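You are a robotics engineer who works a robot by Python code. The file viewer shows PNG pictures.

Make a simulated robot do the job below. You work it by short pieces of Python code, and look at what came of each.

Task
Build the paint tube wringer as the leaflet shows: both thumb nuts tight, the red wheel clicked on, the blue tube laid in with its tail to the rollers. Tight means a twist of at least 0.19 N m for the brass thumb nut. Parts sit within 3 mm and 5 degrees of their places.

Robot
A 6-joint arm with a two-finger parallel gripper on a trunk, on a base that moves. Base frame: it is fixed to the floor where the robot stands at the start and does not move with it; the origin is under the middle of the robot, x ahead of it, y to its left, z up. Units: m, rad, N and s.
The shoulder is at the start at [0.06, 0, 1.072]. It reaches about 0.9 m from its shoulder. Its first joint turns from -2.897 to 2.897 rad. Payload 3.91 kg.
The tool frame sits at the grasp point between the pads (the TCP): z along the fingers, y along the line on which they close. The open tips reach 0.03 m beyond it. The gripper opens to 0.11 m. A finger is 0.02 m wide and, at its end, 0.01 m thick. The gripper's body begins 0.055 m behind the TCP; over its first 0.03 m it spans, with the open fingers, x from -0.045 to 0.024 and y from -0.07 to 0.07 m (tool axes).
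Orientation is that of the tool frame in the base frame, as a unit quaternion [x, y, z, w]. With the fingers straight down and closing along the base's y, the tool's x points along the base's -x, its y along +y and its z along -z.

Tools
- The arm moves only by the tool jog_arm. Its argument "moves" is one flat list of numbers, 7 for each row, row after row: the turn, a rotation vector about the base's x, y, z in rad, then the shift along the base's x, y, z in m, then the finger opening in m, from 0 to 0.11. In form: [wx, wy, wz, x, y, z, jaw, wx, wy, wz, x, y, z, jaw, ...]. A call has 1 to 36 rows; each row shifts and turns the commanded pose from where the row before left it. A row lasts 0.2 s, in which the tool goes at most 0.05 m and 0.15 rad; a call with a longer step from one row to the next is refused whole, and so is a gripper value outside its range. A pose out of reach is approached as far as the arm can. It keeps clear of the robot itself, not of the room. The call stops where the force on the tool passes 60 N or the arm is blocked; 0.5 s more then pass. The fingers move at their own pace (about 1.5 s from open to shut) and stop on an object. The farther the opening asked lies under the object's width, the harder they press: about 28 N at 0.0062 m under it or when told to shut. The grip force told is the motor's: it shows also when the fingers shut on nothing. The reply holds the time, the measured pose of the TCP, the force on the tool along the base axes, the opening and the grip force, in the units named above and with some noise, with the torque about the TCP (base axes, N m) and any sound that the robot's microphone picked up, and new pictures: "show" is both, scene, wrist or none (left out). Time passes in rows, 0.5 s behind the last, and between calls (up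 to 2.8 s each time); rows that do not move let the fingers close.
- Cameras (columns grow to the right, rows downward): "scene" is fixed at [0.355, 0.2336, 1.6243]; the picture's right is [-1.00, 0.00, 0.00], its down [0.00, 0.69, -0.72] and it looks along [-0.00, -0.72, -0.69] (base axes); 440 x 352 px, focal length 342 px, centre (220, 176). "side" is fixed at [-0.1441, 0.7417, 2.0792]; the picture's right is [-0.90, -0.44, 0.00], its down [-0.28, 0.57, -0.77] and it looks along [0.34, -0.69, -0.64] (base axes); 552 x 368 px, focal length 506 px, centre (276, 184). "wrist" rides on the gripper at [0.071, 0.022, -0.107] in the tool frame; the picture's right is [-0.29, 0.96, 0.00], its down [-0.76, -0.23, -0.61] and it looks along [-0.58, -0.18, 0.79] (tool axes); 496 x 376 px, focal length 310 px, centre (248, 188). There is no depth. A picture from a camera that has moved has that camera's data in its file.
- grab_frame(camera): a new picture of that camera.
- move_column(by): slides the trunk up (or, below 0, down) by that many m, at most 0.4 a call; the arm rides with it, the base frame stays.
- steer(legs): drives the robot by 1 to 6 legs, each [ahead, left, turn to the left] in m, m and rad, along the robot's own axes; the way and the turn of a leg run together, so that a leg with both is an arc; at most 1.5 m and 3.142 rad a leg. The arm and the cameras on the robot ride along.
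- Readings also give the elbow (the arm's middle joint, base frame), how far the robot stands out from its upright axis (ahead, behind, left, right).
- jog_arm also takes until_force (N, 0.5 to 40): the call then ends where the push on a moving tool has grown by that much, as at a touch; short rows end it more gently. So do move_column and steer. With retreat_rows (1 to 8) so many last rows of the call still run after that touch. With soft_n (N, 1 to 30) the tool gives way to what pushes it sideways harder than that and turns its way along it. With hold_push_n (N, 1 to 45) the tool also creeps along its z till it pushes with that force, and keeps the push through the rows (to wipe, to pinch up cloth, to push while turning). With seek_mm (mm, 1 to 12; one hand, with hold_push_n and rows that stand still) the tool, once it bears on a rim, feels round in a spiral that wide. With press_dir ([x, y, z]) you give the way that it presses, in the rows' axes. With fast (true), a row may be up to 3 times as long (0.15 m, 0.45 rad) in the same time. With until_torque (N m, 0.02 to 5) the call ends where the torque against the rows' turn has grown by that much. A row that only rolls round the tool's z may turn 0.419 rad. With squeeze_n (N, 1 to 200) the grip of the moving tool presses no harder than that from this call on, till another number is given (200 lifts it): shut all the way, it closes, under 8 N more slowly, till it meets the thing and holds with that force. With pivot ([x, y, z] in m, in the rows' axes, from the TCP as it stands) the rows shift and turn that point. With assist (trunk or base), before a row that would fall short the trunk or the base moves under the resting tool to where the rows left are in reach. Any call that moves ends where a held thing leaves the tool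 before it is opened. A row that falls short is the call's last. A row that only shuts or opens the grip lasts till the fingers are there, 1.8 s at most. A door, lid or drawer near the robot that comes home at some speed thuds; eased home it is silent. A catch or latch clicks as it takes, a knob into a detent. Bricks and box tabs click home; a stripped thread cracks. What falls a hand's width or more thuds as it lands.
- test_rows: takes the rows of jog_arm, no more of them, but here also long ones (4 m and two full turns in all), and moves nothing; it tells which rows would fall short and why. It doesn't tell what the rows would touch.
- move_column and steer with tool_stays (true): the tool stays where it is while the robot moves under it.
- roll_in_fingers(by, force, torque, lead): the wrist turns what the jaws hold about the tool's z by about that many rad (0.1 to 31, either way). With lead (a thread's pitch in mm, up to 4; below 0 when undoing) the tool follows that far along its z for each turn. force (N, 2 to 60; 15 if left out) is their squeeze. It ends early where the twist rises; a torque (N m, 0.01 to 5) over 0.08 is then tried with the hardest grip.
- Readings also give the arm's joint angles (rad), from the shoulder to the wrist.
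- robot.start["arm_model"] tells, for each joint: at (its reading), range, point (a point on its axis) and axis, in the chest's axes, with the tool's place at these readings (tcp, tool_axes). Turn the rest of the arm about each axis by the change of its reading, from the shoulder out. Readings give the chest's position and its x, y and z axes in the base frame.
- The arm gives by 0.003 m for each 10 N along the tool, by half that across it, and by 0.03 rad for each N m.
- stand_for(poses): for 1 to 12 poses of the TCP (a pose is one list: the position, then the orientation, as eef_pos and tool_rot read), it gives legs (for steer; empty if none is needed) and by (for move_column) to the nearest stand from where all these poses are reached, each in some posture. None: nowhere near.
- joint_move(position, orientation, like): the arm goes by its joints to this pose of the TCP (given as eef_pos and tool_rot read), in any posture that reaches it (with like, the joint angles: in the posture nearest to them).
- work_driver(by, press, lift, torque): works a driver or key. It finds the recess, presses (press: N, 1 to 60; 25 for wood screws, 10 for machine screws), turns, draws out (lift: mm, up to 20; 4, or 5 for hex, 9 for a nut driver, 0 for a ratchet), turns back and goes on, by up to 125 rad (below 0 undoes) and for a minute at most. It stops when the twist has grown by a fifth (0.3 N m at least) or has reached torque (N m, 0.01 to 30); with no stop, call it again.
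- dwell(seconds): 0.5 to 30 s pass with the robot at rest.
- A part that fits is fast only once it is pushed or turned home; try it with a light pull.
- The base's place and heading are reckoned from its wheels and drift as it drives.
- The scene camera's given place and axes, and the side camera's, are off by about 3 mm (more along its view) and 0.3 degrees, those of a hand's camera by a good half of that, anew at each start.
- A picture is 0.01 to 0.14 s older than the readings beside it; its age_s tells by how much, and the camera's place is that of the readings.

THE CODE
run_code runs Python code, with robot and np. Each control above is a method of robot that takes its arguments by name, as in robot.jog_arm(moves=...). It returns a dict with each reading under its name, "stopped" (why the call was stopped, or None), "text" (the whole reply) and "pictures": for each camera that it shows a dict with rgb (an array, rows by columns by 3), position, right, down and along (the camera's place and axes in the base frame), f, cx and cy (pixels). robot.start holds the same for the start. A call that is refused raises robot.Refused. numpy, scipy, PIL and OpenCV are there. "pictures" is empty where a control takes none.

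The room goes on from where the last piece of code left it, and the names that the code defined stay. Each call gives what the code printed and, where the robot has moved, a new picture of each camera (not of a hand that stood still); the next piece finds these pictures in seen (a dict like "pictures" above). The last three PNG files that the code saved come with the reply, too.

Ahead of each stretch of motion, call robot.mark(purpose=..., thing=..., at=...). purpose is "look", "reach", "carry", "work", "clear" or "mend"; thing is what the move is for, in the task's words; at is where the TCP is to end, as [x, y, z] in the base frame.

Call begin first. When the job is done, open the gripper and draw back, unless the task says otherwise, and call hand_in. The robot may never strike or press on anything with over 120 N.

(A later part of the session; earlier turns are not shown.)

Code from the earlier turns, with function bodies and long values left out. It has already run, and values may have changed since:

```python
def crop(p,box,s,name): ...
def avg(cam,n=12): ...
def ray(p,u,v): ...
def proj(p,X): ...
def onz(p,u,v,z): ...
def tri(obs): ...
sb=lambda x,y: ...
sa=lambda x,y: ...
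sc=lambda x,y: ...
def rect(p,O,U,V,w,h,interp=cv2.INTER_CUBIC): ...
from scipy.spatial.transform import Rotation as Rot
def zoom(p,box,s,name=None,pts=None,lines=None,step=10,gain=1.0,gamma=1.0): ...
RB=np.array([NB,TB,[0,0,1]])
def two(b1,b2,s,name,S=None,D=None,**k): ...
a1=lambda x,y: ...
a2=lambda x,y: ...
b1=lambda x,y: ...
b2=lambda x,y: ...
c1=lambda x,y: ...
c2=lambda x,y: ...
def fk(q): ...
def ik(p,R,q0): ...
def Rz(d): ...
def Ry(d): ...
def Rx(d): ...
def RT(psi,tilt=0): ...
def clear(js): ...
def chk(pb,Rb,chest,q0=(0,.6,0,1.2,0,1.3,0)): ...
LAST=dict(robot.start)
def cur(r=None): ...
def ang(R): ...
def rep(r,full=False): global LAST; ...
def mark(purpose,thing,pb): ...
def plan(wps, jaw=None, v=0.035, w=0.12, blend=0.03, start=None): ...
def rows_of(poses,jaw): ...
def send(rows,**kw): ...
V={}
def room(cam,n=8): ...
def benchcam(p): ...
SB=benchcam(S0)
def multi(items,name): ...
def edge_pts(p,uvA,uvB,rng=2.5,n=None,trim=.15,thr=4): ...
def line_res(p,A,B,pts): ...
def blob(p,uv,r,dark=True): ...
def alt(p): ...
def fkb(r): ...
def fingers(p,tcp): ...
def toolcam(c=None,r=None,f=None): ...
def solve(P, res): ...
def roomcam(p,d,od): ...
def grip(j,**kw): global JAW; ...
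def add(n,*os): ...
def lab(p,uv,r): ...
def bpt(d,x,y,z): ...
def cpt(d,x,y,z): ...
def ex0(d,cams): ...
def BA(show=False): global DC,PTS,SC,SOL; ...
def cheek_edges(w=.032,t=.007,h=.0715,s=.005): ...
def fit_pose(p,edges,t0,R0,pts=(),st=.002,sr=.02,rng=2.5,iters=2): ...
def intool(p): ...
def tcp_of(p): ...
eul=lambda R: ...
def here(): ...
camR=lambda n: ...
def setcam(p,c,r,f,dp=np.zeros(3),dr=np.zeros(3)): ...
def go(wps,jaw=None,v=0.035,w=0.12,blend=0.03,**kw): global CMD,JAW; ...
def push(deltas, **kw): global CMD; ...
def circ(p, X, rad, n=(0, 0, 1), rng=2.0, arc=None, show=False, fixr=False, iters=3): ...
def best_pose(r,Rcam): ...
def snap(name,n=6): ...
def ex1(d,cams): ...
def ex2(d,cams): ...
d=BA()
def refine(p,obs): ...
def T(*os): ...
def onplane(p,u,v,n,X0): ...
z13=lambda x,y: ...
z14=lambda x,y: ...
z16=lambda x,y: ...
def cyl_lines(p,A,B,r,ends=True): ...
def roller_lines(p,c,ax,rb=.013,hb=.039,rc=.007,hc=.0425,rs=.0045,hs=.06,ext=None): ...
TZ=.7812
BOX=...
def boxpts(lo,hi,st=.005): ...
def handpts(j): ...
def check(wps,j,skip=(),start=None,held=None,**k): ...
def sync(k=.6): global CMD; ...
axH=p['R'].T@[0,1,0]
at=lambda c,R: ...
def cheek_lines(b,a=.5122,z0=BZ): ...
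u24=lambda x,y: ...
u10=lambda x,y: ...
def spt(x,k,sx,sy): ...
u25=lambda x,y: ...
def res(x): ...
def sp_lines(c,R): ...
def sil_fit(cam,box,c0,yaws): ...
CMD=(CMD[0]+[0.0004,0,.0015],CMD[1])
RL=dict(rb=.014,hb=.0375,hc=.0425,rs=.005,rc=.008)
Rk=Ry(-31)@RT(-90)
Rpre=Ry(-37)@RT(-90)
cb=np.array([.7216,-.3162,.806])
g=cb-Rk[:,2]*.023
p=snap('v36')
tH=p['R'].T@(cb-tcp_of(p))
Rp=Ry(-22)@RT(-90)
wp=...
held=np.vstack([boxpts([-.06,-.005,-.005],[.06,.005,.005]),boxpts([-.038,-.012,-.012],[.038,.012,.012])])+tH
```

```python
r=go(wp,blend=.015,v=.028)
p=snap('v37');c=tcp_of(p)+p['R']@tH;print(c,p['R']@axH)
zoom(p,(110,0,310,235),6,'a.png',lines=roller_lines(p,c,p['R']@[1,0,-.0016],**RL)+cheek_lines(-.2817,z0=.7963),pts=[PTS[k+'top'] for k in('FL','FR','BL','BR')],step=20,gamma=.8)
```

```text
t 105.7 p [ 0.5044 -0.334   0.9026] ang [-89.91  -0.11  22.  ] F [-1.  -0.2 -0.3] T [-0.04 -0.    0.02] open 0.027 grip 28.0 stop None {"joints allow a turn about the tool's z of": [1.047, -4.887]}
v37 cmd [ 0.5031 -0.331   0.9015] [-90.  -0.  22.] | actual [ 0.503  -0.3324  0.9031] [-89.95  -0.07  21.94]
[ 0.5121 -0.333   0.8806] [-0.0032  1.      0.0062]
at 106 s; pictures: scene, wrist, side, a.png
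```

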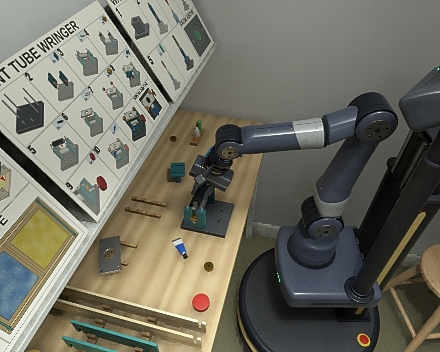

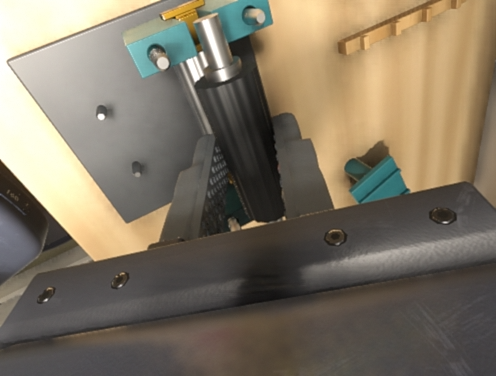

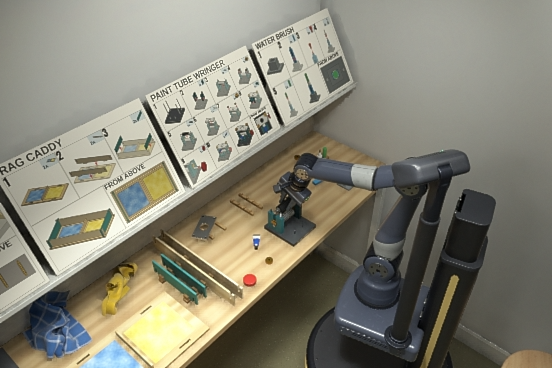

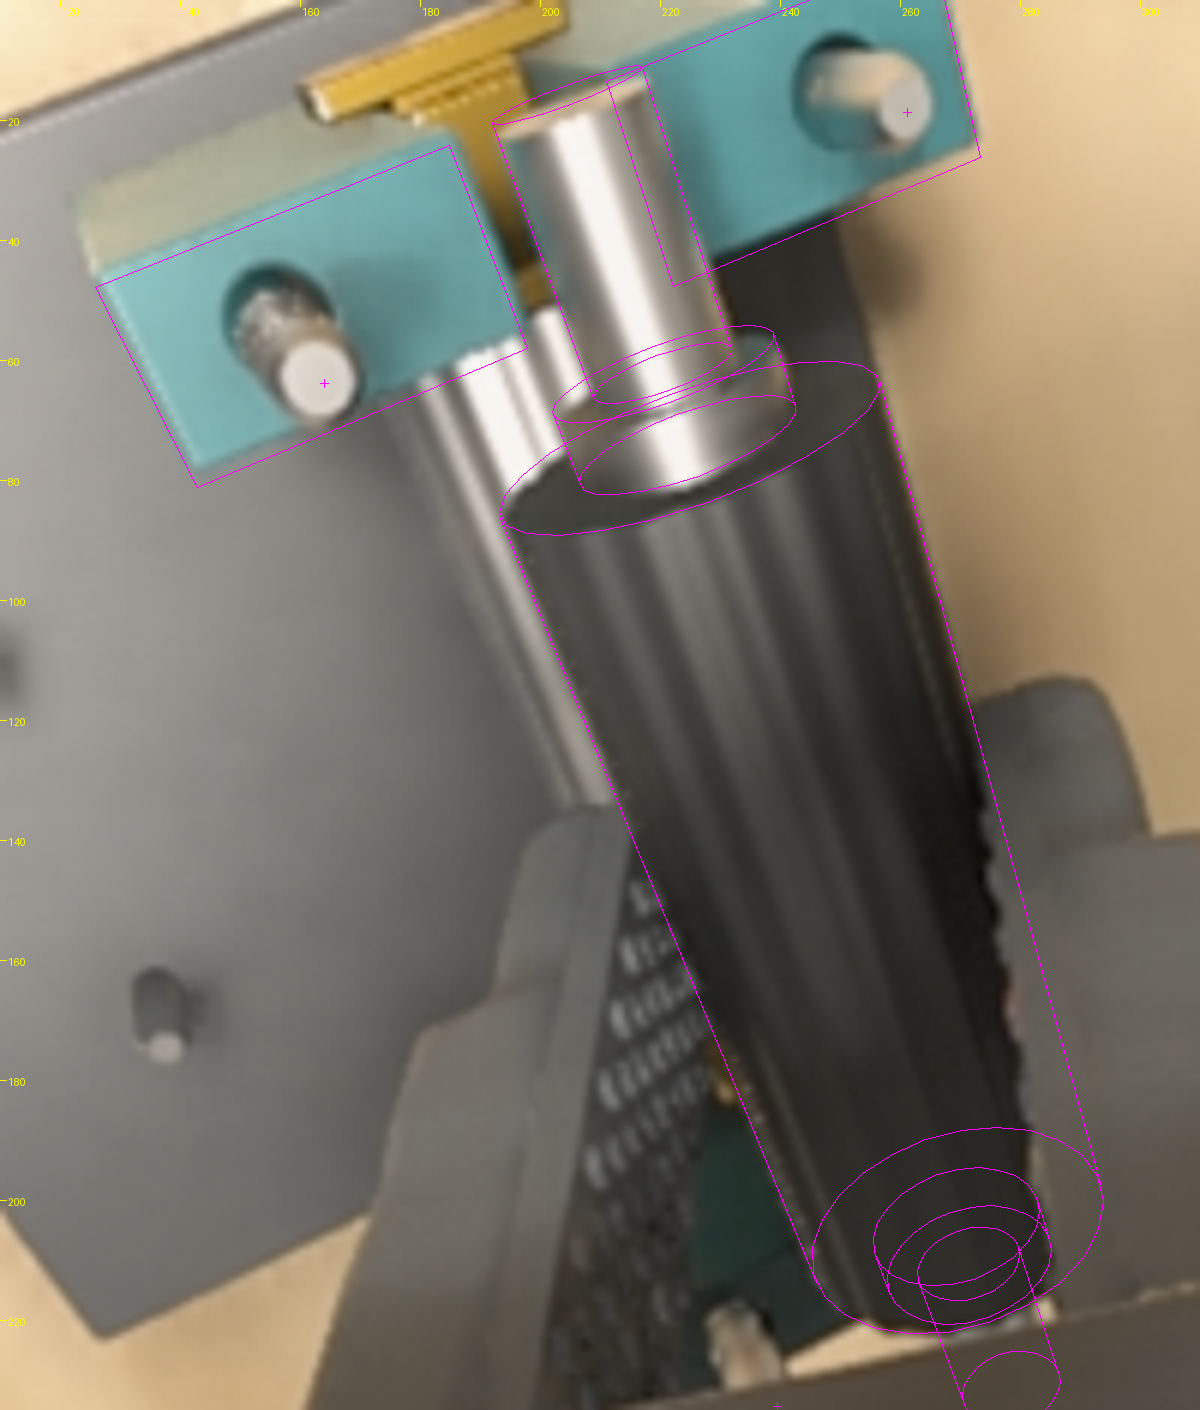

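```python
r=push([[0,.0015,-.001],[0,0,-.002],[0,0,-.002]]+[[0,0,-.002]]*4+[[0,-.0001,-.005]]*3+[[0,0,-.001]]*6,until_force=5)
p=snap('v38');c=tcp_of(p)+p['R']@tH;print(c)
zoom(p,(110,0,350,235),4,'a.png',lines=roller_lines(p,c,p['R']@[1,0,-.0016],**RL)+cheek_lines(-.2817,z0=.7963),pts=[PTS[k+'top'] for k in('FL','FR','BL','BR')],step=20,gamma=.8)
```

```text
t 109.4 p [ 0.5049 -0.3306  0.8718] ang [-89.79   0.14  22.11] F [ 0.1 -0.6  0.7] T [-0.08 -0.   -0.01] open 0.027 grip 27.7 stop stopped in row 16: the force on the tool changed by as much as was asked; the commanded pose now lies on the row's line, as far along as the tool got {"joints allow a turn about the tool's z of": [1.047, -4.887], 'stopped in row 16': "the force on the tool changed by as much as was asked; the commanded pose now lies on the row's line, as far along as the tool got"}
wanted [ 0.5031 -0.3298  0.8675] fk [ 0.5028 -0.3287  0.8719]
v38 cmd [ 0.5031 -0.3298  0.8718] [-90.  -0.  22.] | actual [ 0.5028 -0.3287  0.8719] [-89.9    0.08  22.04]
[ 0.5119 -0.3294  0.8494]
at 109 s; pictures: scene, wrist, side, a.png
```

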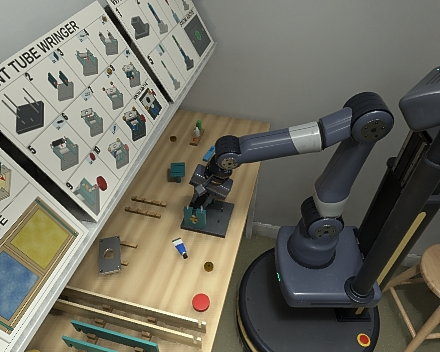

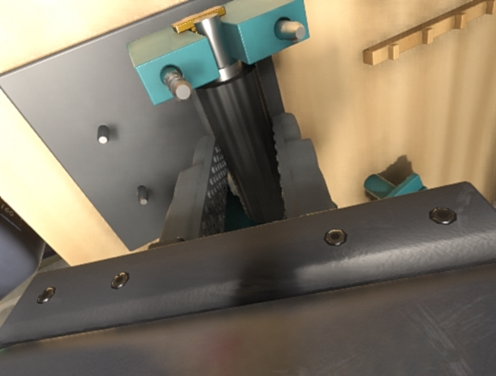

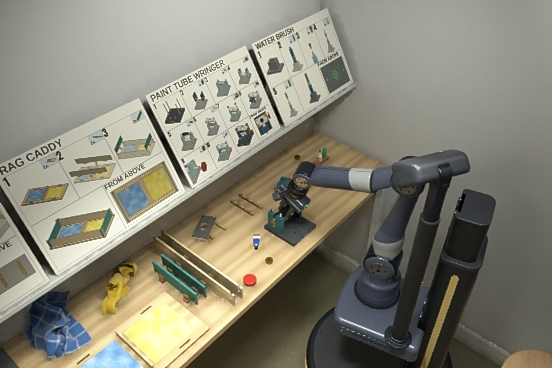

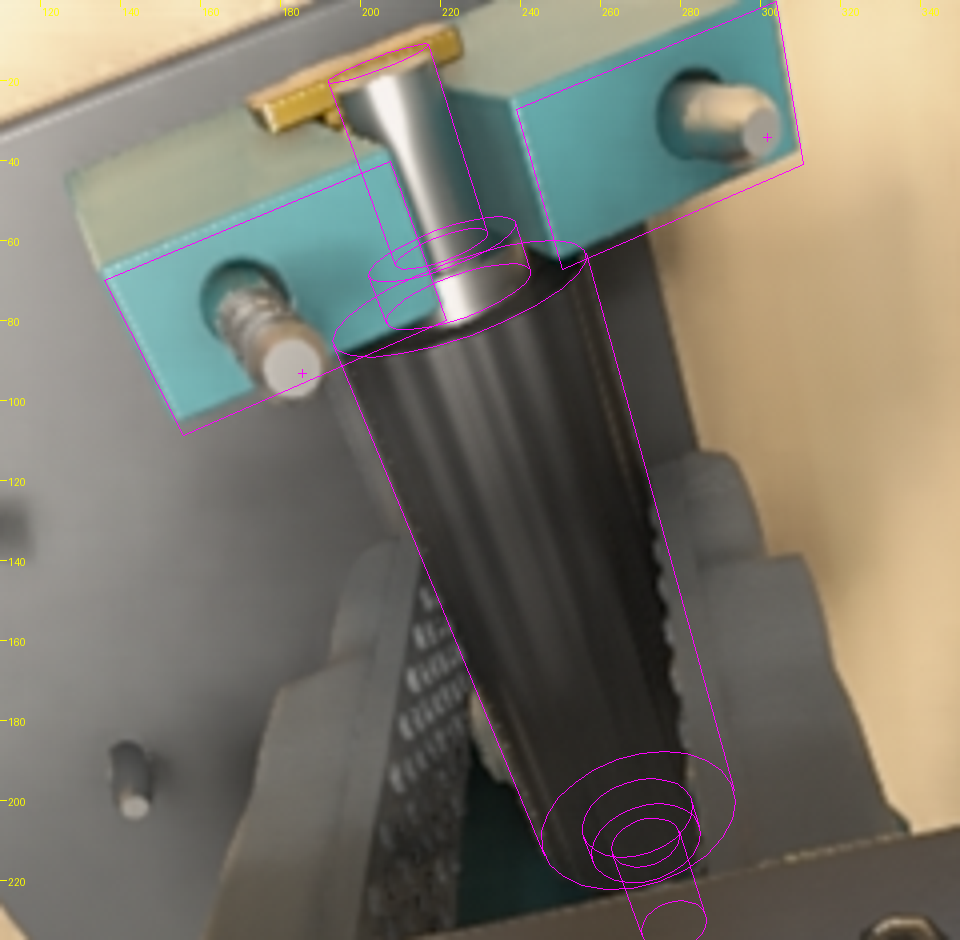

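```python
p=V['v13'];f13=lambda x,y:(320+x/9,95+y/9)
print('back edge',[onz(p,*f13(*xy),.781) for xy in[(400,958),(1200,782),(400,985),(1200,810)]])
print('v35 edge',[onz(V['v35'],*uv,.781) for uv in[(322,10),(345,200)]],[onz(V['v20'],*uv,.781) for uv in[(440,10),(437,170)]])
print('rails',[onz(p,*f13(*xy),.791) for xy in[(150,305),(222,288),(650,177),(732,160)]])
pc=d['pc'];PC=[onz(p,*f13(*xy),pc[2]) for xy in[(122,688),(955,178),(1123,432),(332,870)]];print('corners',[Rz(-d['pyaw'])@(x-pc) for x in PC])
print('holes r',[circ(p,PTS[k],.0035)[2] for k in('pl1','pl2','pl3','pl4')],circ(p,pc,.015)[2])
print('wall corner',tri([(SC,179.5,109.3),(DC,313.5,131)]))
tc=toolcam()
for z in(-.055,-.06,-.065):print('body',[onplane(tc,*uv,[0,0,1],[0,0,z]) for uv in[(469,180.5),(36,272)]])
p0,R0_=cur(robot.start)
def wire(lo,hi,t,R):
    import itertools
    L=[]
    for ax in range(3):
        o=[i for i in range(3) if i!=ax]
        for a,b in itertools.product((lo,hi),(lo,hi)):
            A=np.zeros(3);A[o[0]]=a[o[0]];A[o[1]]=b[o[1]];B=A.copy();A[ax]=lo[ax];B[ax]=hi[ax];L.append([t+R@A,t+R@B])
    return L
s=room('scene');s.update({k:SC[k] for k in('position','right','down','along')});dd=room('side');dd.update({k:DC[k] for k in('position','right','down','along')})
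S00=roomcam(SB,d['S'],np.zeros(3))
p=V['v38'];L=wire([-.022,-.058,-.095],[.022,.058,-.06],p['tcp'],p['R'])
multi([(S00,(330,70,420,175),7,dict(gamma=.6,lines=wire([-.022,-.058,-.095],[.022,.058,-.06],p0,R0_))),(s,(170,120,260,225),7,dict(gamma=.6,lines=L))],'a.png')
```

```text
back edge [array([ 0.817 , -0.1449,  0.781 ]), array([ 0.8151, -0.0222,  0.781 ]), array([ 0.8248, -0.145 ,  0.781 ]), array([ 0.8227, -0.0208,  0.781 ])]
v35 edge [array([ 0.8133, -0.2884,  0.781 ]), array([ 0.8091, -0.4562,  0.781 ])] [array([ 0.8082, -0.3038,  0.781 ]), array([ 0.8173, -0.4316,  0.781 ])]
rails [array([ 0.6547, -0.177 ,  0.791 ]), array([ 0.6549, -0.1683,  0.791 ]), array([ 0.6547, -0.1182,  0.791 ]), array([ 0.6553, -0.1089,  0.791 ])]
corners [array([-0.0294, -0.0569,  0.    ]), array([-0.0297,  0.0578,  0.    ]), array([0.0275, 0.0576, 0.    ]), array([ 0.0286, -0.0574,  0.    ])]
holes r [np.float64(0.00296329424319494), np.float64(0.0014044741308860684), np.float64(0.003680589115795588), np.float64(0.002823486676742984)] 0.016347795288325414
wall corner (array([ 0.7417, -0.7984,  0.8483]), [array([-0.23, -0.88]), array([0.  , 0.85])])
body [array([ 0.0231,  0.0549, -0.055 ]), array([ 0.0235, -0.0538, -0.055 ])]
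body [array([ 0.0278,  0.0517, -0.06  ]), array([ 0.0283, -0.0466, -0.06  ])]
body [array([ 0.0326,  0.0486, -0.065 ]), array([ 0.033 , -0.0394, -0.065 ])]
at 109 s; pictures: a.png
```

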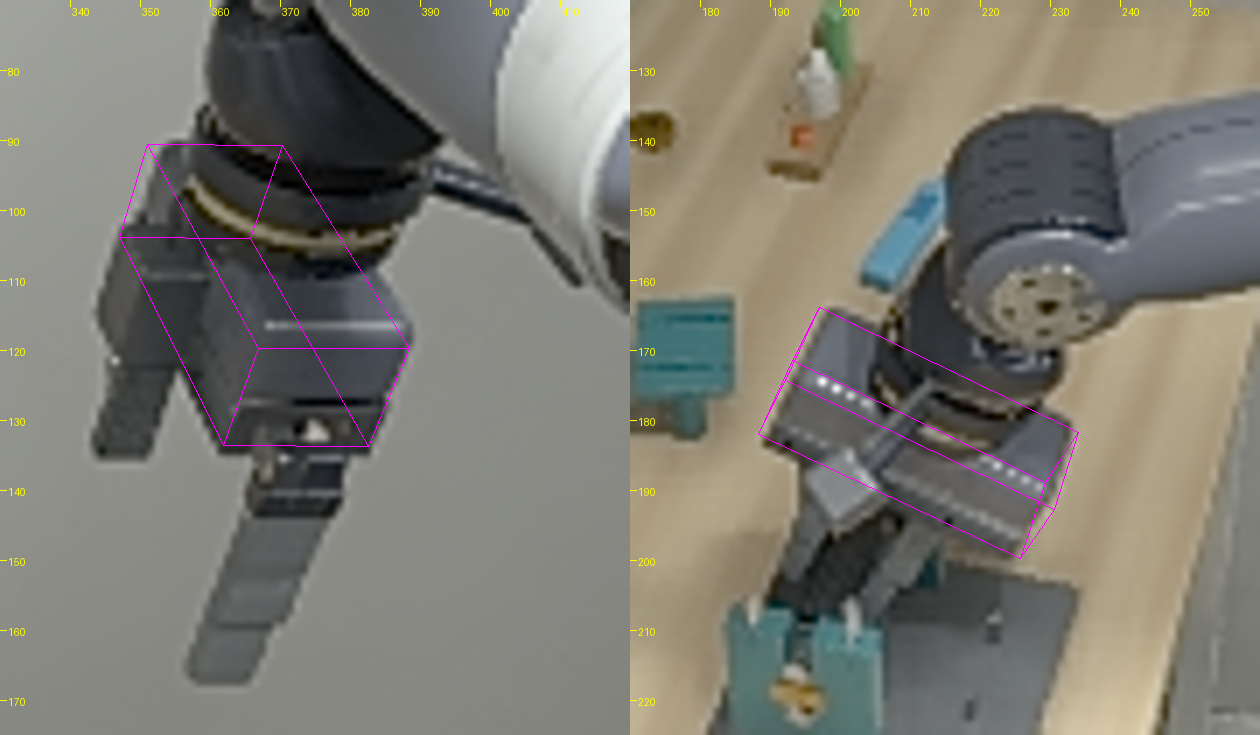

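```python
def handpts(j):
    h=j/2;o={}
    o['fing']=np.vstack([boxpts([-.01,h,-.055],[.01,h+.01,.03],.003),boxpts([-.01,h,-.055],[.01,h+.018,.012])]);o['fing']=np.vstack([o['fing'],o['fing']*[1,-1,1]])
    o['body']=np.vstack([boxpts([-.024,-.058,-.105],[.024,.058,-.055]),boxpts([-.046,-.03,-.105],[-.024,.03,-.055]),boxpts([-.033,-.033,-.2],[.033,.033,-.105],.01)])
    o['cam']=boxpts([.05,.0,-.135],[.092,.045,-.09],.008)
    return o
BOX['wall']=([.808,-1,.7],[.9,1,2]);BOX['shelf']=([.598,-.9,1.081],[.82,1,1.11]);BOX['black']=([.498,-.37,.835],[.526,-.294,.8635])
BOX['rail1']=([.654,-.177,TZ],[.78,-.168,.791]);BOX['rail2']=([.654,-.1185,TZ],[.78,-.109,.791]);BOX['tube']=([.495,-.24,TZ],[.568,-.16,.802]);BOX['rack']=([.628,-.345,TZ],[.755,-.288,.80])
del BOX['steel']
def clear(js):
    out=9
    for A,B,r0,r1 in [(js[5],js[4],.038,.05),(js[4],js[3],.055,.06),(js[5],js[6],.038,.035)]:
        for t in np.linspace(0,1,20):
            X=A+(B-A)*t+[-.004,0,.002];r=r0+(r1-r0)*t
            out=min(out,np.hypot(max(0,.598+max(0,X[2]-1.11)*.5-X[0]),max(0,1.081-X[2]))-r)
    return out
yawP=d['pyaw'];Rq=RT(yawP-90)
tipat=lambda c,R:(np.array(c)-R[:,2]*.03,R)
Rt=lambda t:Rz(yawP)@Ry(-t)@RT(-90)
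g=np.array([pc[0],pc[1],.8225])
wp=[(CMD[0]-Rp[:,2]*.03,Rp),([.495,-.325,.94],Rp),([.52,-.2,.925],Ry(-20)@RT(-72)),tipat([.61,-.135,.825],Rt(20)),tipat([.685,-.128,.805],Rt(14))]
check(wp+[tipat([pc[0]-.002,pc[1]-.001,.798],Rt(8)),(g,Rq)],.074,blend=.02,v=.03)
```

```text
18 rows; near: {('fing', 'bench'): (0.0104, 16), ('fing', 'stFL'): (0.0068, 5), ('fing', 'rail1'): (0.0105, 15), ('fing', 'rail2'): (0.0015, 18), ('fing', 'tube'): (0.010199999999999999, 12)}
 shelf mm [130, 130, 129, 121, 114, 108, 102, 96, 88, 74, 60, 45, 29, 9, 3, 3, 8, 14, 15] q end [-0.21  1.04  0.    0.39  0.    1.71  1.53]
at 109 s; pictures: none, as the robot has not moved
```

```python
f,Rf,js=fkb(LAST);ax=np.cross(js[5]-js[4],js[6]-js[5]);ax/=np.linalg.norm(ax);print(js[5],ax)
edgeL=lambda a,z:[[a,b,z] for b in np.linspace(-.88,.3,12)]
u1=proj(s,js[5]).astype(int);u2=proj(dd,js[5]).astype(int)
e1=np.cross(ax,[0,0,1]);e1/=np.linalg.norm(e1);e2=np.cross(ax,e1)
def wl(cam): return cyl_lines(cam,js[5]-ax*.03,js[5]+ax*.03,.036)
multi([(s,(u1[0]-35,u1[1]-35,u1[0]+45,u1[1]+35),9,dict(pts=[js[5]+ax*t for t in(.035,.04,.045)],lines=wl(s),gamma=.7)),(dd,(u2[0]-30,u2[1]-30,u2[0]+40,u2[1]+30),10,dict(pts=[js[5]+ax*t for t in(.035,.04,.045)],lines=wl(dd),gamma=.7))],'a.png')
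E=[(cam,edge_pts(cam,*proj(cam,[[.603,b0,1.083],[.603,b1,1.083]]),rng=2.5,trim=0,n=40)) for cam,b0,b1 in[(SC,-.42,.03),(DC,-.8,.3)]]
x,sd=solve(dict(a=(.603,.1),z=(1.083,.1),k=(0.,.003)),lambda x:[line_res(cam,[x['a']-x['k']*.3,-.5,x['z']],[x['a']+x['k']*.3,.1,x['z']],q)/.3 for cam,q in E]);print(x,sd)
multi([(SC,(70,170,140,270),8,dict(lines=[edgeL(x['a'],x['z'])])),(DC,(170,150,260,215),8,dict(lines=[edgeL(x['a'],x['z'])]))],'b.png')
```

```text
[ 0.4263 -0.3282  1.0622] [-0.2879  0.9505 -0.1169]
rms 0.1 n 83
{'a': np.float64(0.6063962311779258), 'z': np.float64(1.0835767148819417), 'k': np.float64(1.4436548467392173e-05)} {'a': np.float64(0.0004946141003804316), 'z': np.float64(0.0007038809927083393), 'k': np.float64(0.0005314789269147566)}
at 109 s; pictures: a.png, b.png
```

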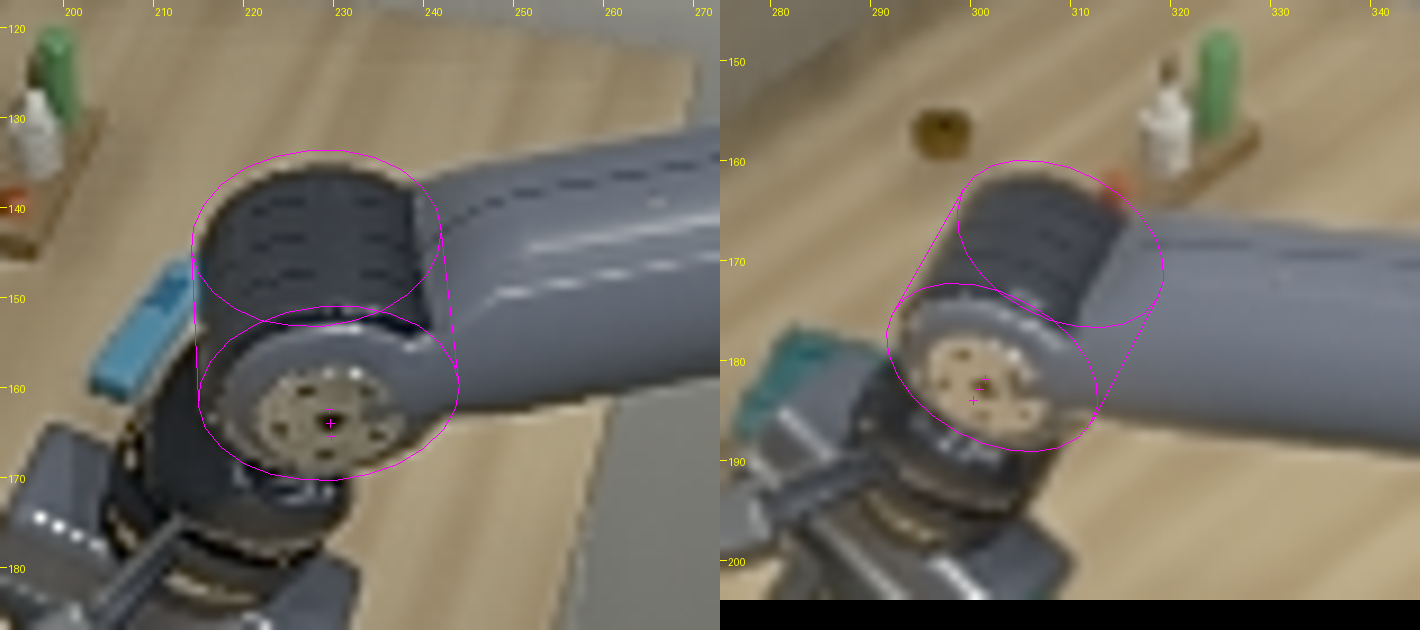

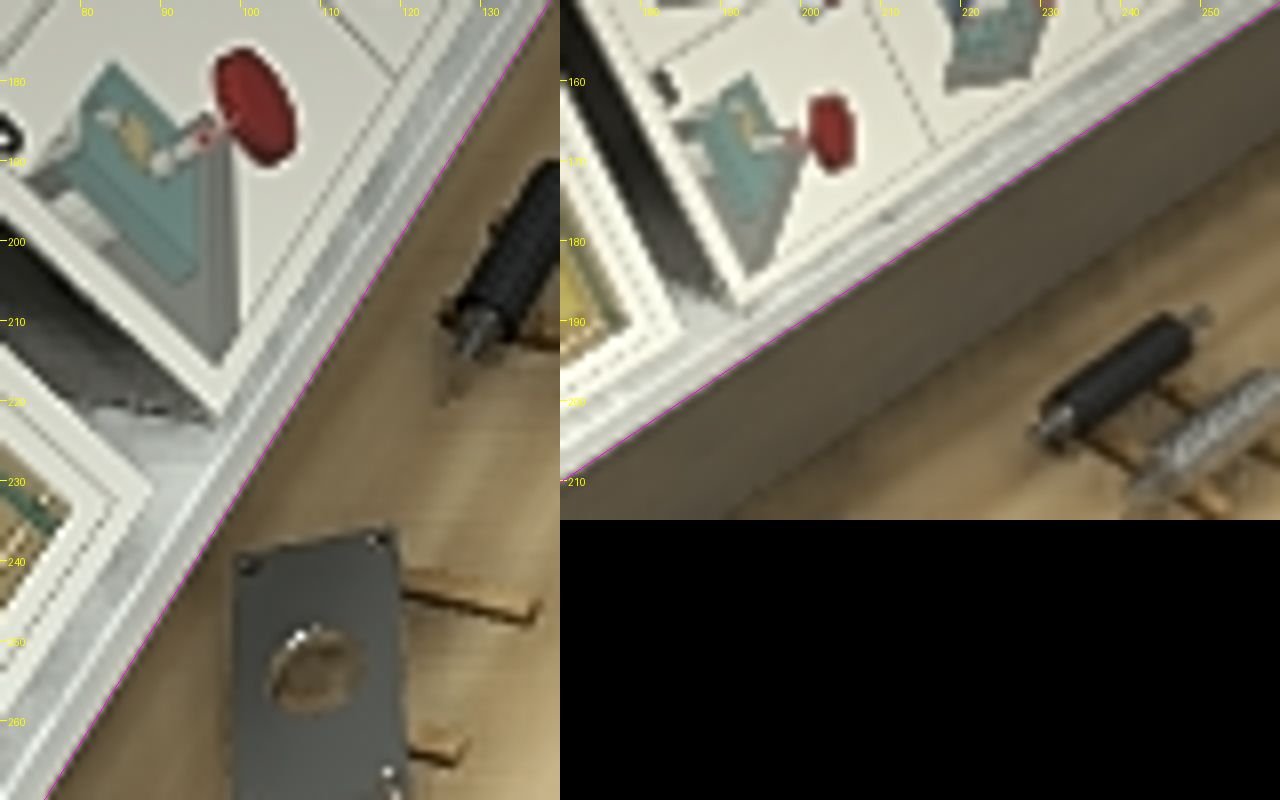

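```python
def clear(js):
    out=9
    for A,B,r0,r1 in [(js[5],js[4],.036,.05),(js[4],js[3],.055,.06),(js[5],js[6],.036,.035)]:
        for t in np.linspace(0,1,20):
            X=A+(B-A)*t+[-.004,0,.002];r=r0+(r1-r0)*t
            out=min(out,np.hypot(max(0,.600+max(0,X[2]-1.11)*.5-X[0]),max(0,1.083-X[2]))-r)
    return out
BOX['shelf']=([.604,-.9,1.082],[.82,1,1.11])
wp=[(CMD[0]-Rp[:,2]*.03,Rp),([.493,-.327,.945],Rp),([.52,-.2,.935],Ry(-28)@RT(-72)),tipat([.61,-.135,.835],Rt(32)),tipat([.700,-.130,.8125],Rt(28))]
wp2=[tipat([pc[0]-.001,pc[1]-.0005,.803],Rt(18)),tipat([pc[0],pc[1],.7945],Rt(7)),(g,Rq)]
check(wp+wp2,.076,blend=.02,v=.03)
mark('clear','black roller',wp[1][0])
r=send([[0,0,0]+list(RB.T@[0,-.0012,0])+[0.0],[0]*6+[.04]]);CMD=(CMD[0]+[0,-.0012,0],CMD[1]);JAW=.04
mark('reach','top plate',g)
r=go(wp,jaw=.076,blend=.02,v=.03)
p=snap('v39')
def plate_lines(c,R,t=.006):
    L=[[c+R@[x*.029,y*.058,z] for x,y in[(-1,-1),(-1,1),(1,1),(1,-1),(-1,-1)]] for z in(0,-t)]
    for x,y,r in[(-.022,-.05,.0035),(.022,-.05,.0035),(-.022,.05,.0035),(.022,.05,.0035),(0,0,.0165)]:
        L.append([c+R@[x+r*np.cos(a),y+r*np.sin(a),0] for a in np.linspace(0,2*np.pi,25)])
    return L
zoom(p,(120,0,370,240),5,'a.png',lines=plate_lines(pc,Rz(yawP)),step=20,gamma=.7)
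```

```text
20 rows; near: {('fing', 'bench'): (0.007, 17), ('fing', 'stFL'): (0.0109, 6), ('fing', 'rail1'): (0.0091, 15), ('fing', 'rail2'): (0.0015, 20), ('fing', 'tube'): (0.014199999999999999, 12)}
 shelf mm [133, 133, 131, 124, 121, 118, 115, 113, 107, 96, 89, 81, 69, 46, 29, 24, 14, 11, 14, 19, 19] q end [-0.21  1.04  0.    0.39  0.    1.71  1.53]
t 110.0 p [ 0.5035 -0.3311  0.8713] ang [-89.87   0.06  22.03] F [-0.7  0.7  0.5] T [ 0.01 -0.03  0.01] open 0.0401 grip 0.1 stop None {"joints allow a turn about the tool's z of": [1.047, -4.887]}
t 113.8 p [ 0.6875 -0.1374  0.8379] ang [-61.52   0.21  28.17] F [ 0.2  0.6 -0.2] T [-0.    0.01 -0.01] open 0.0761 grip 0.1 stop None {"joints allow a turn about the tool's z of": [1.396, -4.538]}
v39 cmd [ 0.6876 -0.1367  0.839 ] [-61.52  -0.    28.  ] | actual [ 0.6875 -0.1368  0.8373] [-61.5    0.2   28.07]
at 114 s; pictures: scene, wrist, side, a.png
```

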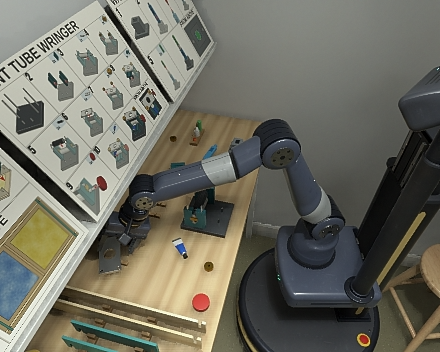

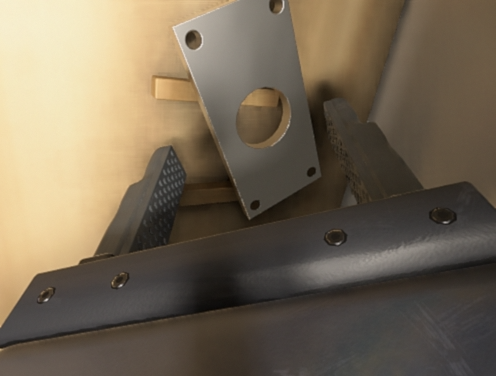

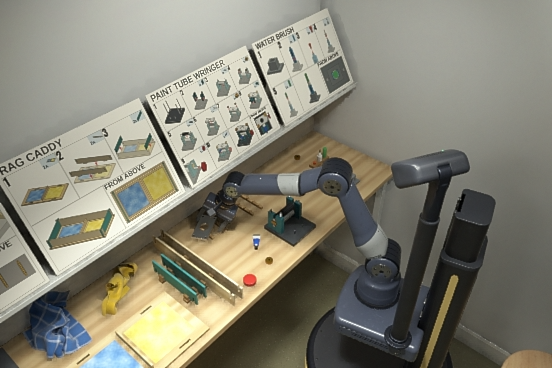

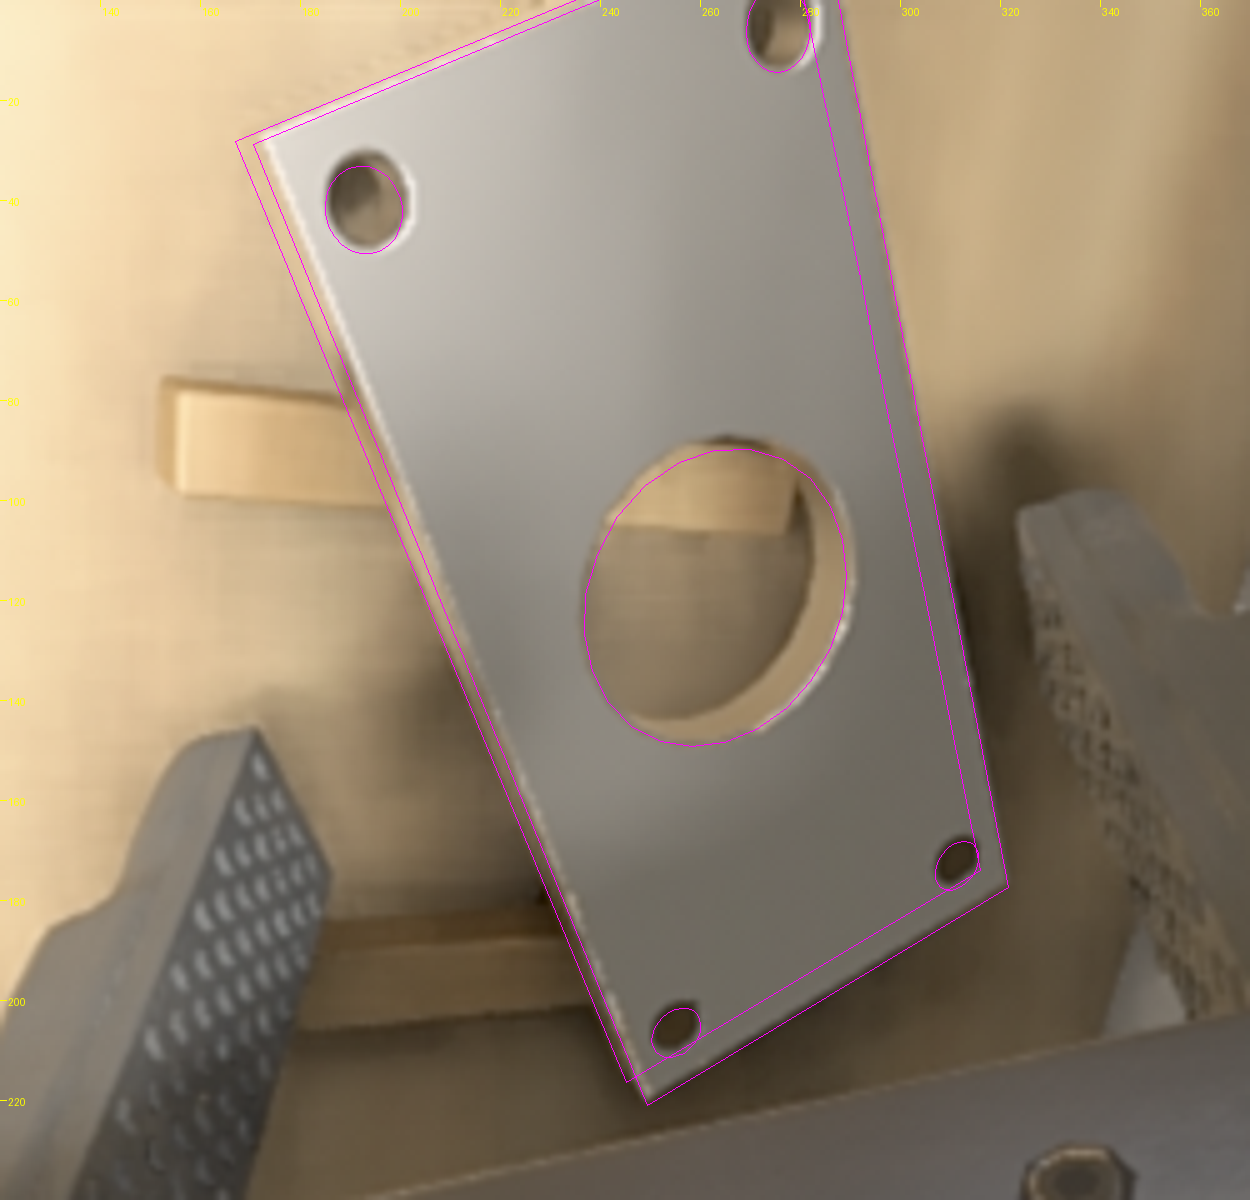

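```python
sync(.6)
pc=np.array([.7147,-.1221,.7975]);g=np.array([pc[0],pc[1],.816])
BOX['rail1']=([.654,-.177,TZ],[.728,-.168,.791]);BOX['rail2']=([.654,-.1185,TZ],[.728,-.109,.791])
print(onz(p,279,100,.791))
wp2=[tipat([pc[0]-.001,pc[1]-.0005,.801],Rt(18)),tipat([pc[0],pc[1],.792],Rt(7)),(g,Rq)]
check(wp2,.076,v=.015,w=.08)
r=go(wp2,v=.015,w=.08)
p=snap('v40')
zoom(p,(120,0,370,240),4,'a.png',lines=plate_lines(pc,Rz(yawP)),step=20,gamma=.7)
```

```text
[ 0.726 -0.112  0.791]
8 rows; near: {('fing', 'bench'): (0.0048, 8), ('fing', 'rail1'): (0.008199999999999999, 0), ('fing', 'rail2'): (0.0127, 4)}
 shelf mm [24, 21, 16, 13, 12, 15, 20, 24, 25] q end [-0.21  1.04  0.    0.41  0.    1.69  1.53]
t 115.7 p [ 0.7146 -0.1228  0.8168] ang [-61.41  -0.     0.  ] F [ 0.   0.3 -0.5] T [ 0.03 -0.01 -0.01] open 0.0761 grip 0.1 stop None {"joints allow a turn about the tool's z of": [1.396, -4.538]}
v40 cmd [ 0.7147 -0.1221  0.816 ] [-61.52  -0.     0.  ] | actual [ 0.7153 -0.1211  0.8158] [-61.42  -0.07   0.01]
at 116 s; pictures: scene, wrist, side, a.png
```

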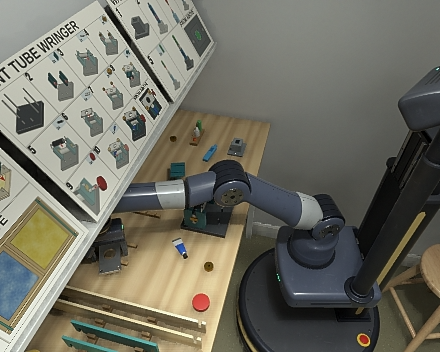

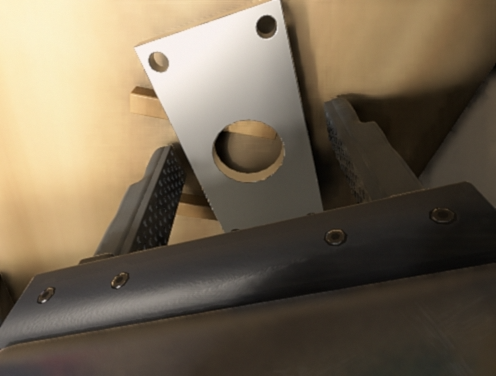

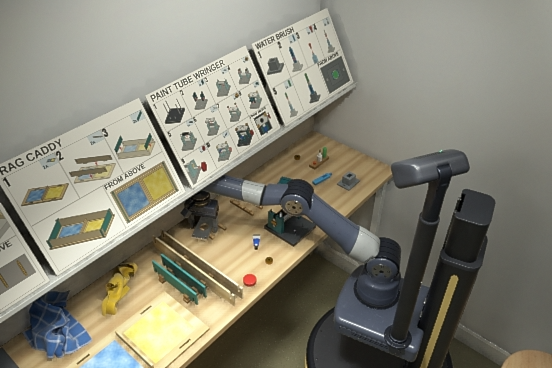

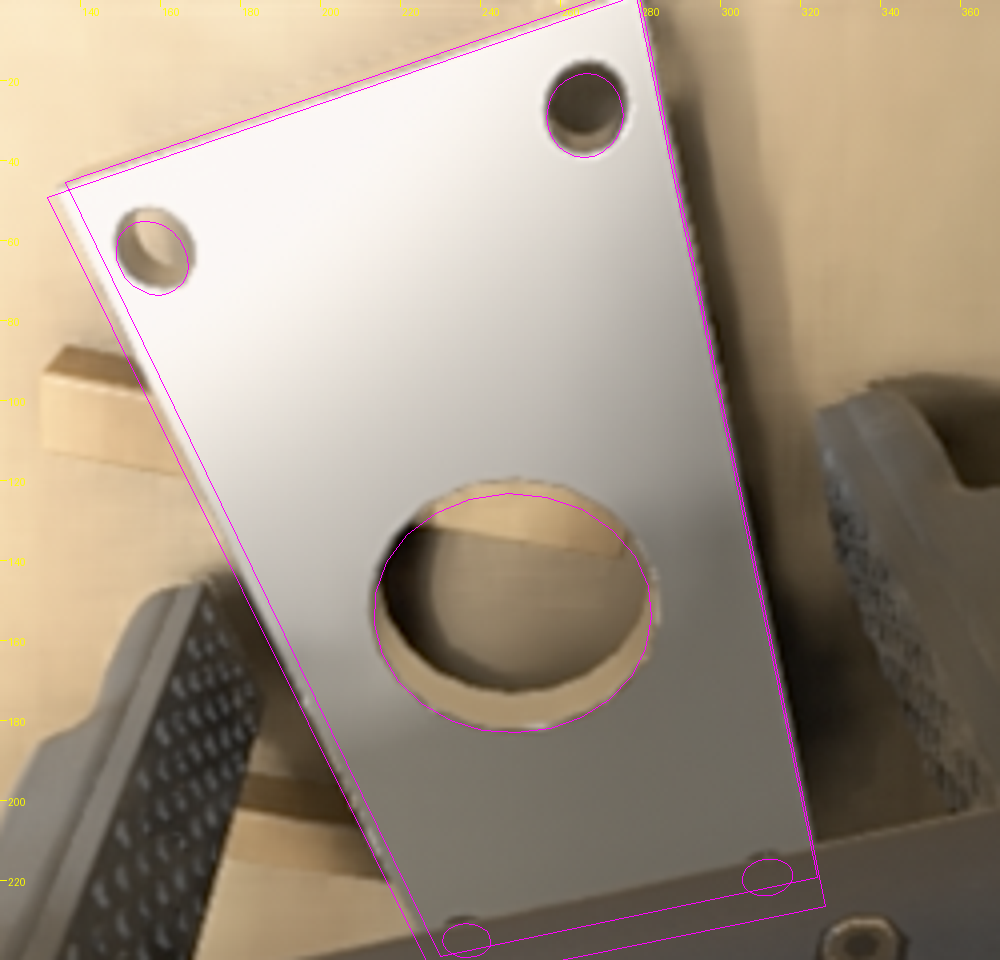

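```python
r=grip(0.0)
p=snap('v41');assert .054<LAST['opening']<.06
tH=np.array([0,0,.0183]);R=RT(-90)
mark('carry','top plate',at([.5121,-.3317,.872],R)[0])
wp=[(g+[0,0,.009],Rq),([.57,-.11,.827],Rq),([.525,-.14,.875],RT(-70)),at([.5121,-.205,.909],RT(-85)),at([.5121,-.3317,.906],R)]
held=boxpts([-.058,-.029,0],[.058,.029,.0065])+tH
check(wp,.058,held=held,blend=.02,v=.028)
```

```text
t 117.2 p [ 0.7143 -0.123   0.8158] ang [-61.41  -0.     0.  ] F [-0.9 -0.3  0.3] T [ 0.03  0.05 -0.03] open 0.0573 grip 27.7 stop None {'mean force': [0.02, 0.26, 0.2], "joints allow a turn about the tool's z of": [1.396, -4.538]}
v41 cmd [ 0.7147 -0.1221  0.816 ] [-61.52  -0.     0.  ] | actual [ 0.7143 -0.1219  0.816 ] [-61.42   0.03  -0.05]
18 rows; near: {('fing', 'bench'): (0.0048, 0), ('fing', 'stFL'): (0.0075, 15), ('fing', 'rail2'): (0.0043, 2), ('held', 'bench'): (0.01, 0), ('held', 'stBR'): (0.0103, 18), ('held', 'stFL'): (0.0103, 18), ('held', 'rail1'): (0.0002, 0), ('held', 'rail2'): (0.0002, 0), ('held', 'tube'): (0.0083, 7)}
 shelf mm [25, 17, 16, 11, 10, 12, 17, 20, 23, 33, 41, 45, 50, 52, 52, 52, 52, 52, 52] q end [0.05 0.19 0.   1.4  0.   1.55 1.77]
at 117 s; pictures: scene, wrist, side
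```

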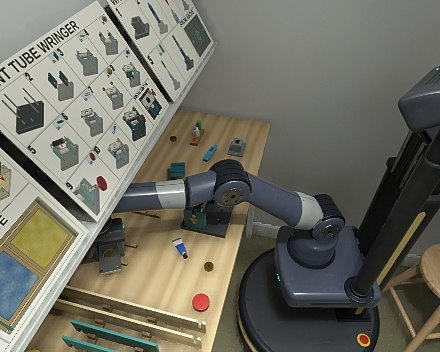

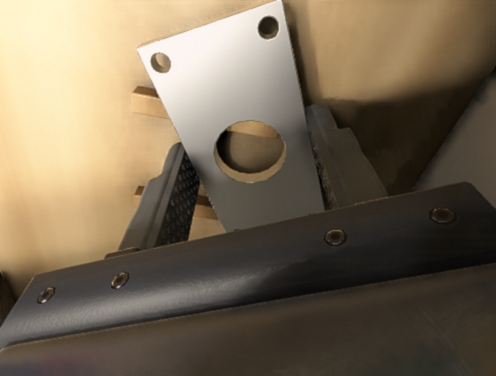

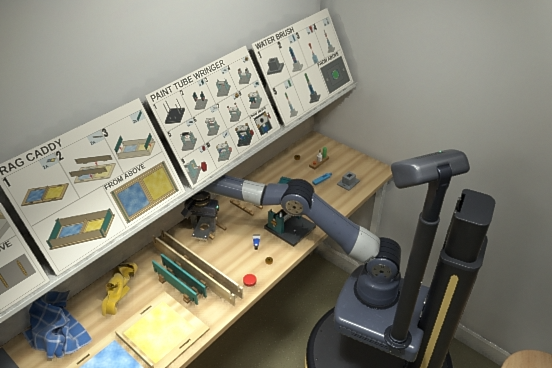

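```python
wp=[(g+[0,0,.009],Rq),([.57,-.11,.826],Rq),([.522,-.135,.878],RT(-72)),at([.5121,-.2,.912],RT(-88)),at([.5121,-.3317,.908],R),at([.5121,-.3317,.899],R)]
r=go(wp,blend=.015,v=.028)
p=snap('v42');c=tcp_of(p)+p['R']@tH;print(c)
def plate_in_hand(p):
    q=intool(p);R0=RT(-90).T
    pts=[(np.array(X),circ(q,tH+R0@X,rr,n=R0[:,2],rng=3,show=True)[0]) for X,rr in[([-.022,.05,0],.0038),([.022,.05,0],.0038),([0,0,0],.017)]]
    x,sd=solve(dict(t=(tH,[.002,.002,.0005]),r=(np.zeros(3),[.002,.004,.02])),lambda x:[(proj(q,x['t']+Rot.from_rotvec(x['r']).as_matrix()@R0@X)-uv)/.3 for X,uv in pts])
    return x['t'],Rot.from_rotvec(x['r']).as_matrix()@R0
for n in('v41','v42'):
    tt,RH=plate_in_hand(V[n]);print(n,tt,eul(RT(-90)@RH))
c=tcp_of(p)+p['R']@tt;print(c,eul(p['R']@RH))
zoom(p,(110,0,330,130),7,'a.png',lines=plate_lines(c,p['R']@RH)+cheek_lines(-.2817,z0=.7963),pts=[PTS[k+'top'] for k in('FL','BL')],step=20,gamma=1)
```

```text
t 121.2 p [ 0.5135 -0.3332  0.9181] ang [-89.67  -0.09   0.07] F [ 0.2  0.  -1.1] T [ 0.01 -0.02 -0.02] open 0.0573 grip 27.6 stop None {"joints allow a turn about the tool's z of": [1.222, -4.712]}
v42 cmd [ 0.5121 -0.3317  0.9173] [-90.  -0.   0.] | actual [ 0.5118 -0.3334  0.9185] [-89.7   -0.09   0.1 ]
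[ 0.5118 -0.3334  0.9002]
circ [160.8531  63.0428] [ 0.0497 -0.0215  0.0183] 3.91 36 0.03
circ [268.3924  28.0209] [0.0495 0.022  0.0183] 3.81 36 0.03
circ [249.7405 153.5555] [0.0001 0.     0.0183] 17.03 35 0.19
rms 0.7 n 12
v41 [-0.0006 -0.0002  0.0194] [-0.23 -0.01 -0.04]
circ [160.8769  63.2318] [ 0.0496 -0.0215  0.0183] 3.82 36 0.06
circ [268.3587  28.1345] [0.0494 0.0219 0.0183] 3.82 36 0.03
circ [249.7803 153.9983] [-0.0002 -0.      0.0183] 16.85 36 0.14
rms 0.61 n 12
v42 [-0.0007 -0.0002  0.0191] [-0.21 -0.01 -0.1 ]
[ 0.5117 -0.334   0.8994] [ 0.09 -0.11 -0.01]
at 121 s; pictures: scene, wrist, side, a.png
```

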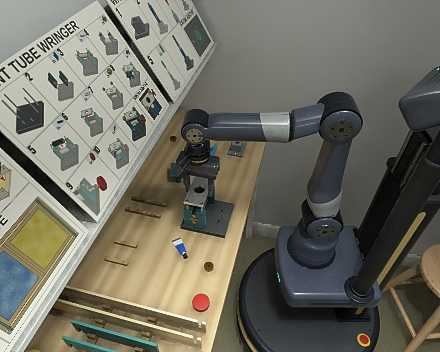

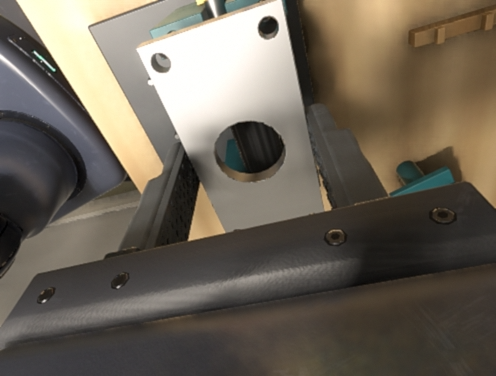

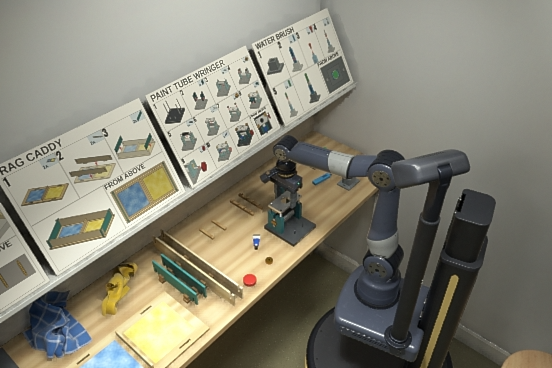

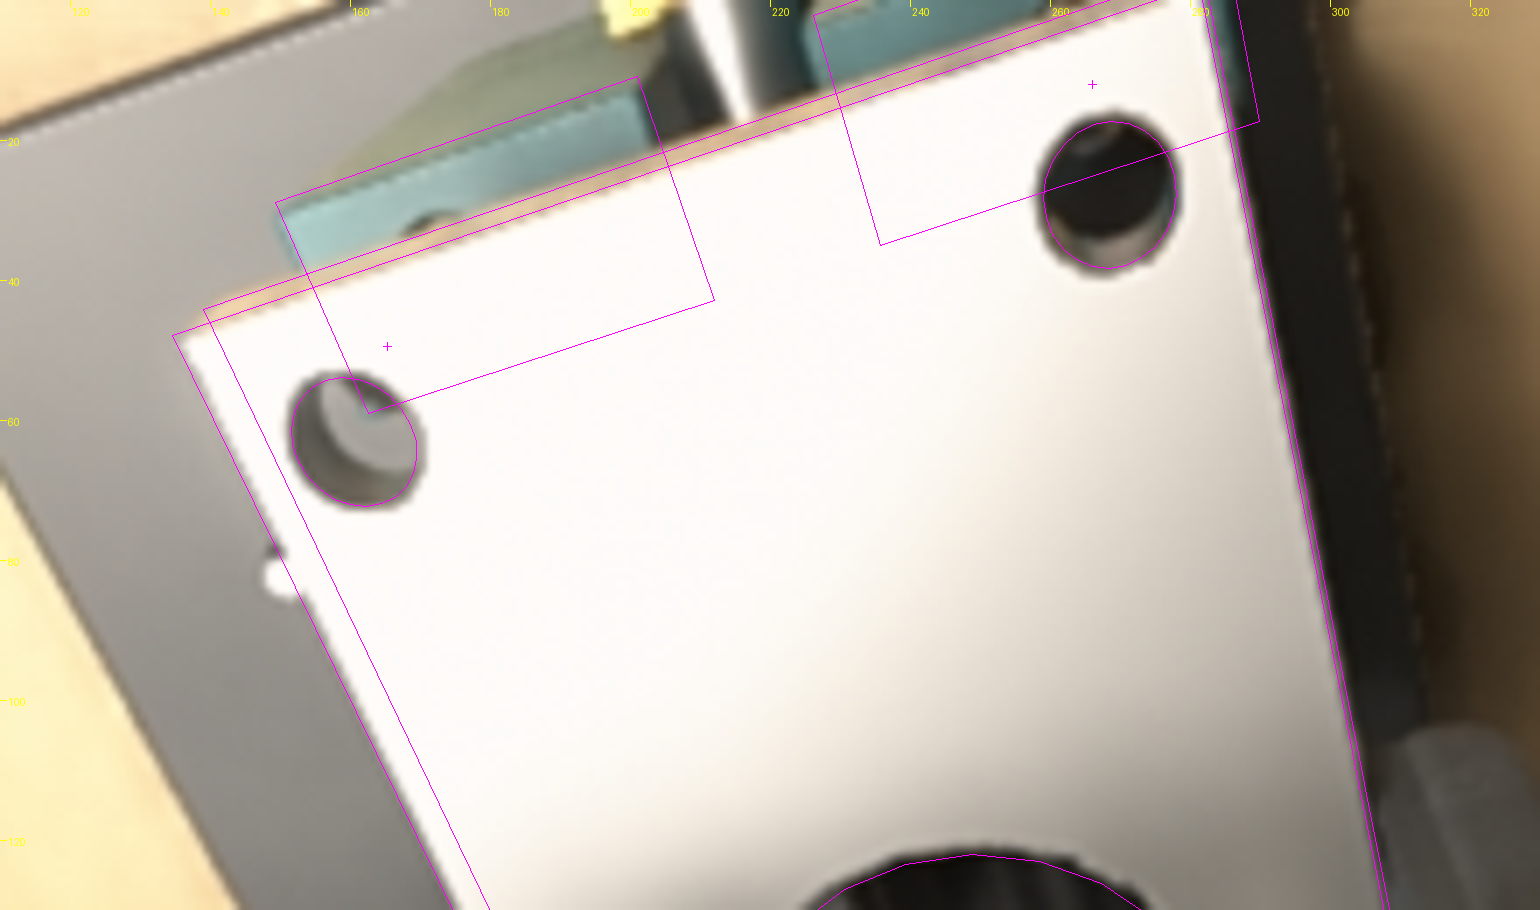

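```python
tH=tt
r=push([[0,.0014,-.0008],[0,0,-.001],[0,0,-.0015]]+[[0,-.00002,-.002]]*11+[[0,0,-.001]]*6,until_force=6)
p=snap('v43');c=tcp_of(p)+p['R']@tH;print(c)
zoom(p,(110,0,350,235),5,'a.png',lines=plate_lines(c,p['R']@RH)+cheek_lines(-.2817,z0=.7963),pts=[PTS[k+'top'] for k in('FL','BL')],step=20,gamma=1)
```

```text
t 125.1 p [ 0.5125 -0.3307  0.8947] ang [-89.76   0.07   0.09] F [-0.1 -2.3 -1.6] T [-0.02 -0.04 -0.09] open 0.0573 grip 27.7 stop stopped in row 17: the force on the tool changed by as much as was asked; the commanded pose now lies on the row's line, as far along as the tool got {"joints allow a turn about the tool's z of": [1.222, -4.712], 'stopped in row 17': "the force on the tool changed by as much as was asked; the commanded pose now lies on the row's line, as far along as the tool got"}
wanted [ 0.5121 -0.3305  0.886 ] fk [ 0.5119 -0.331   0.8942]
v43 cmd [ 0.5121 -0.3305  0.8942] [-90.  -0.   0.] | actual [ 0.5119 -0.331   0.8942] [-89.79   0.08   0.12]
[ 0.5118 -0.3317  0.8751]
at 125 s; pictures: scene, wrist, side, a.png
```

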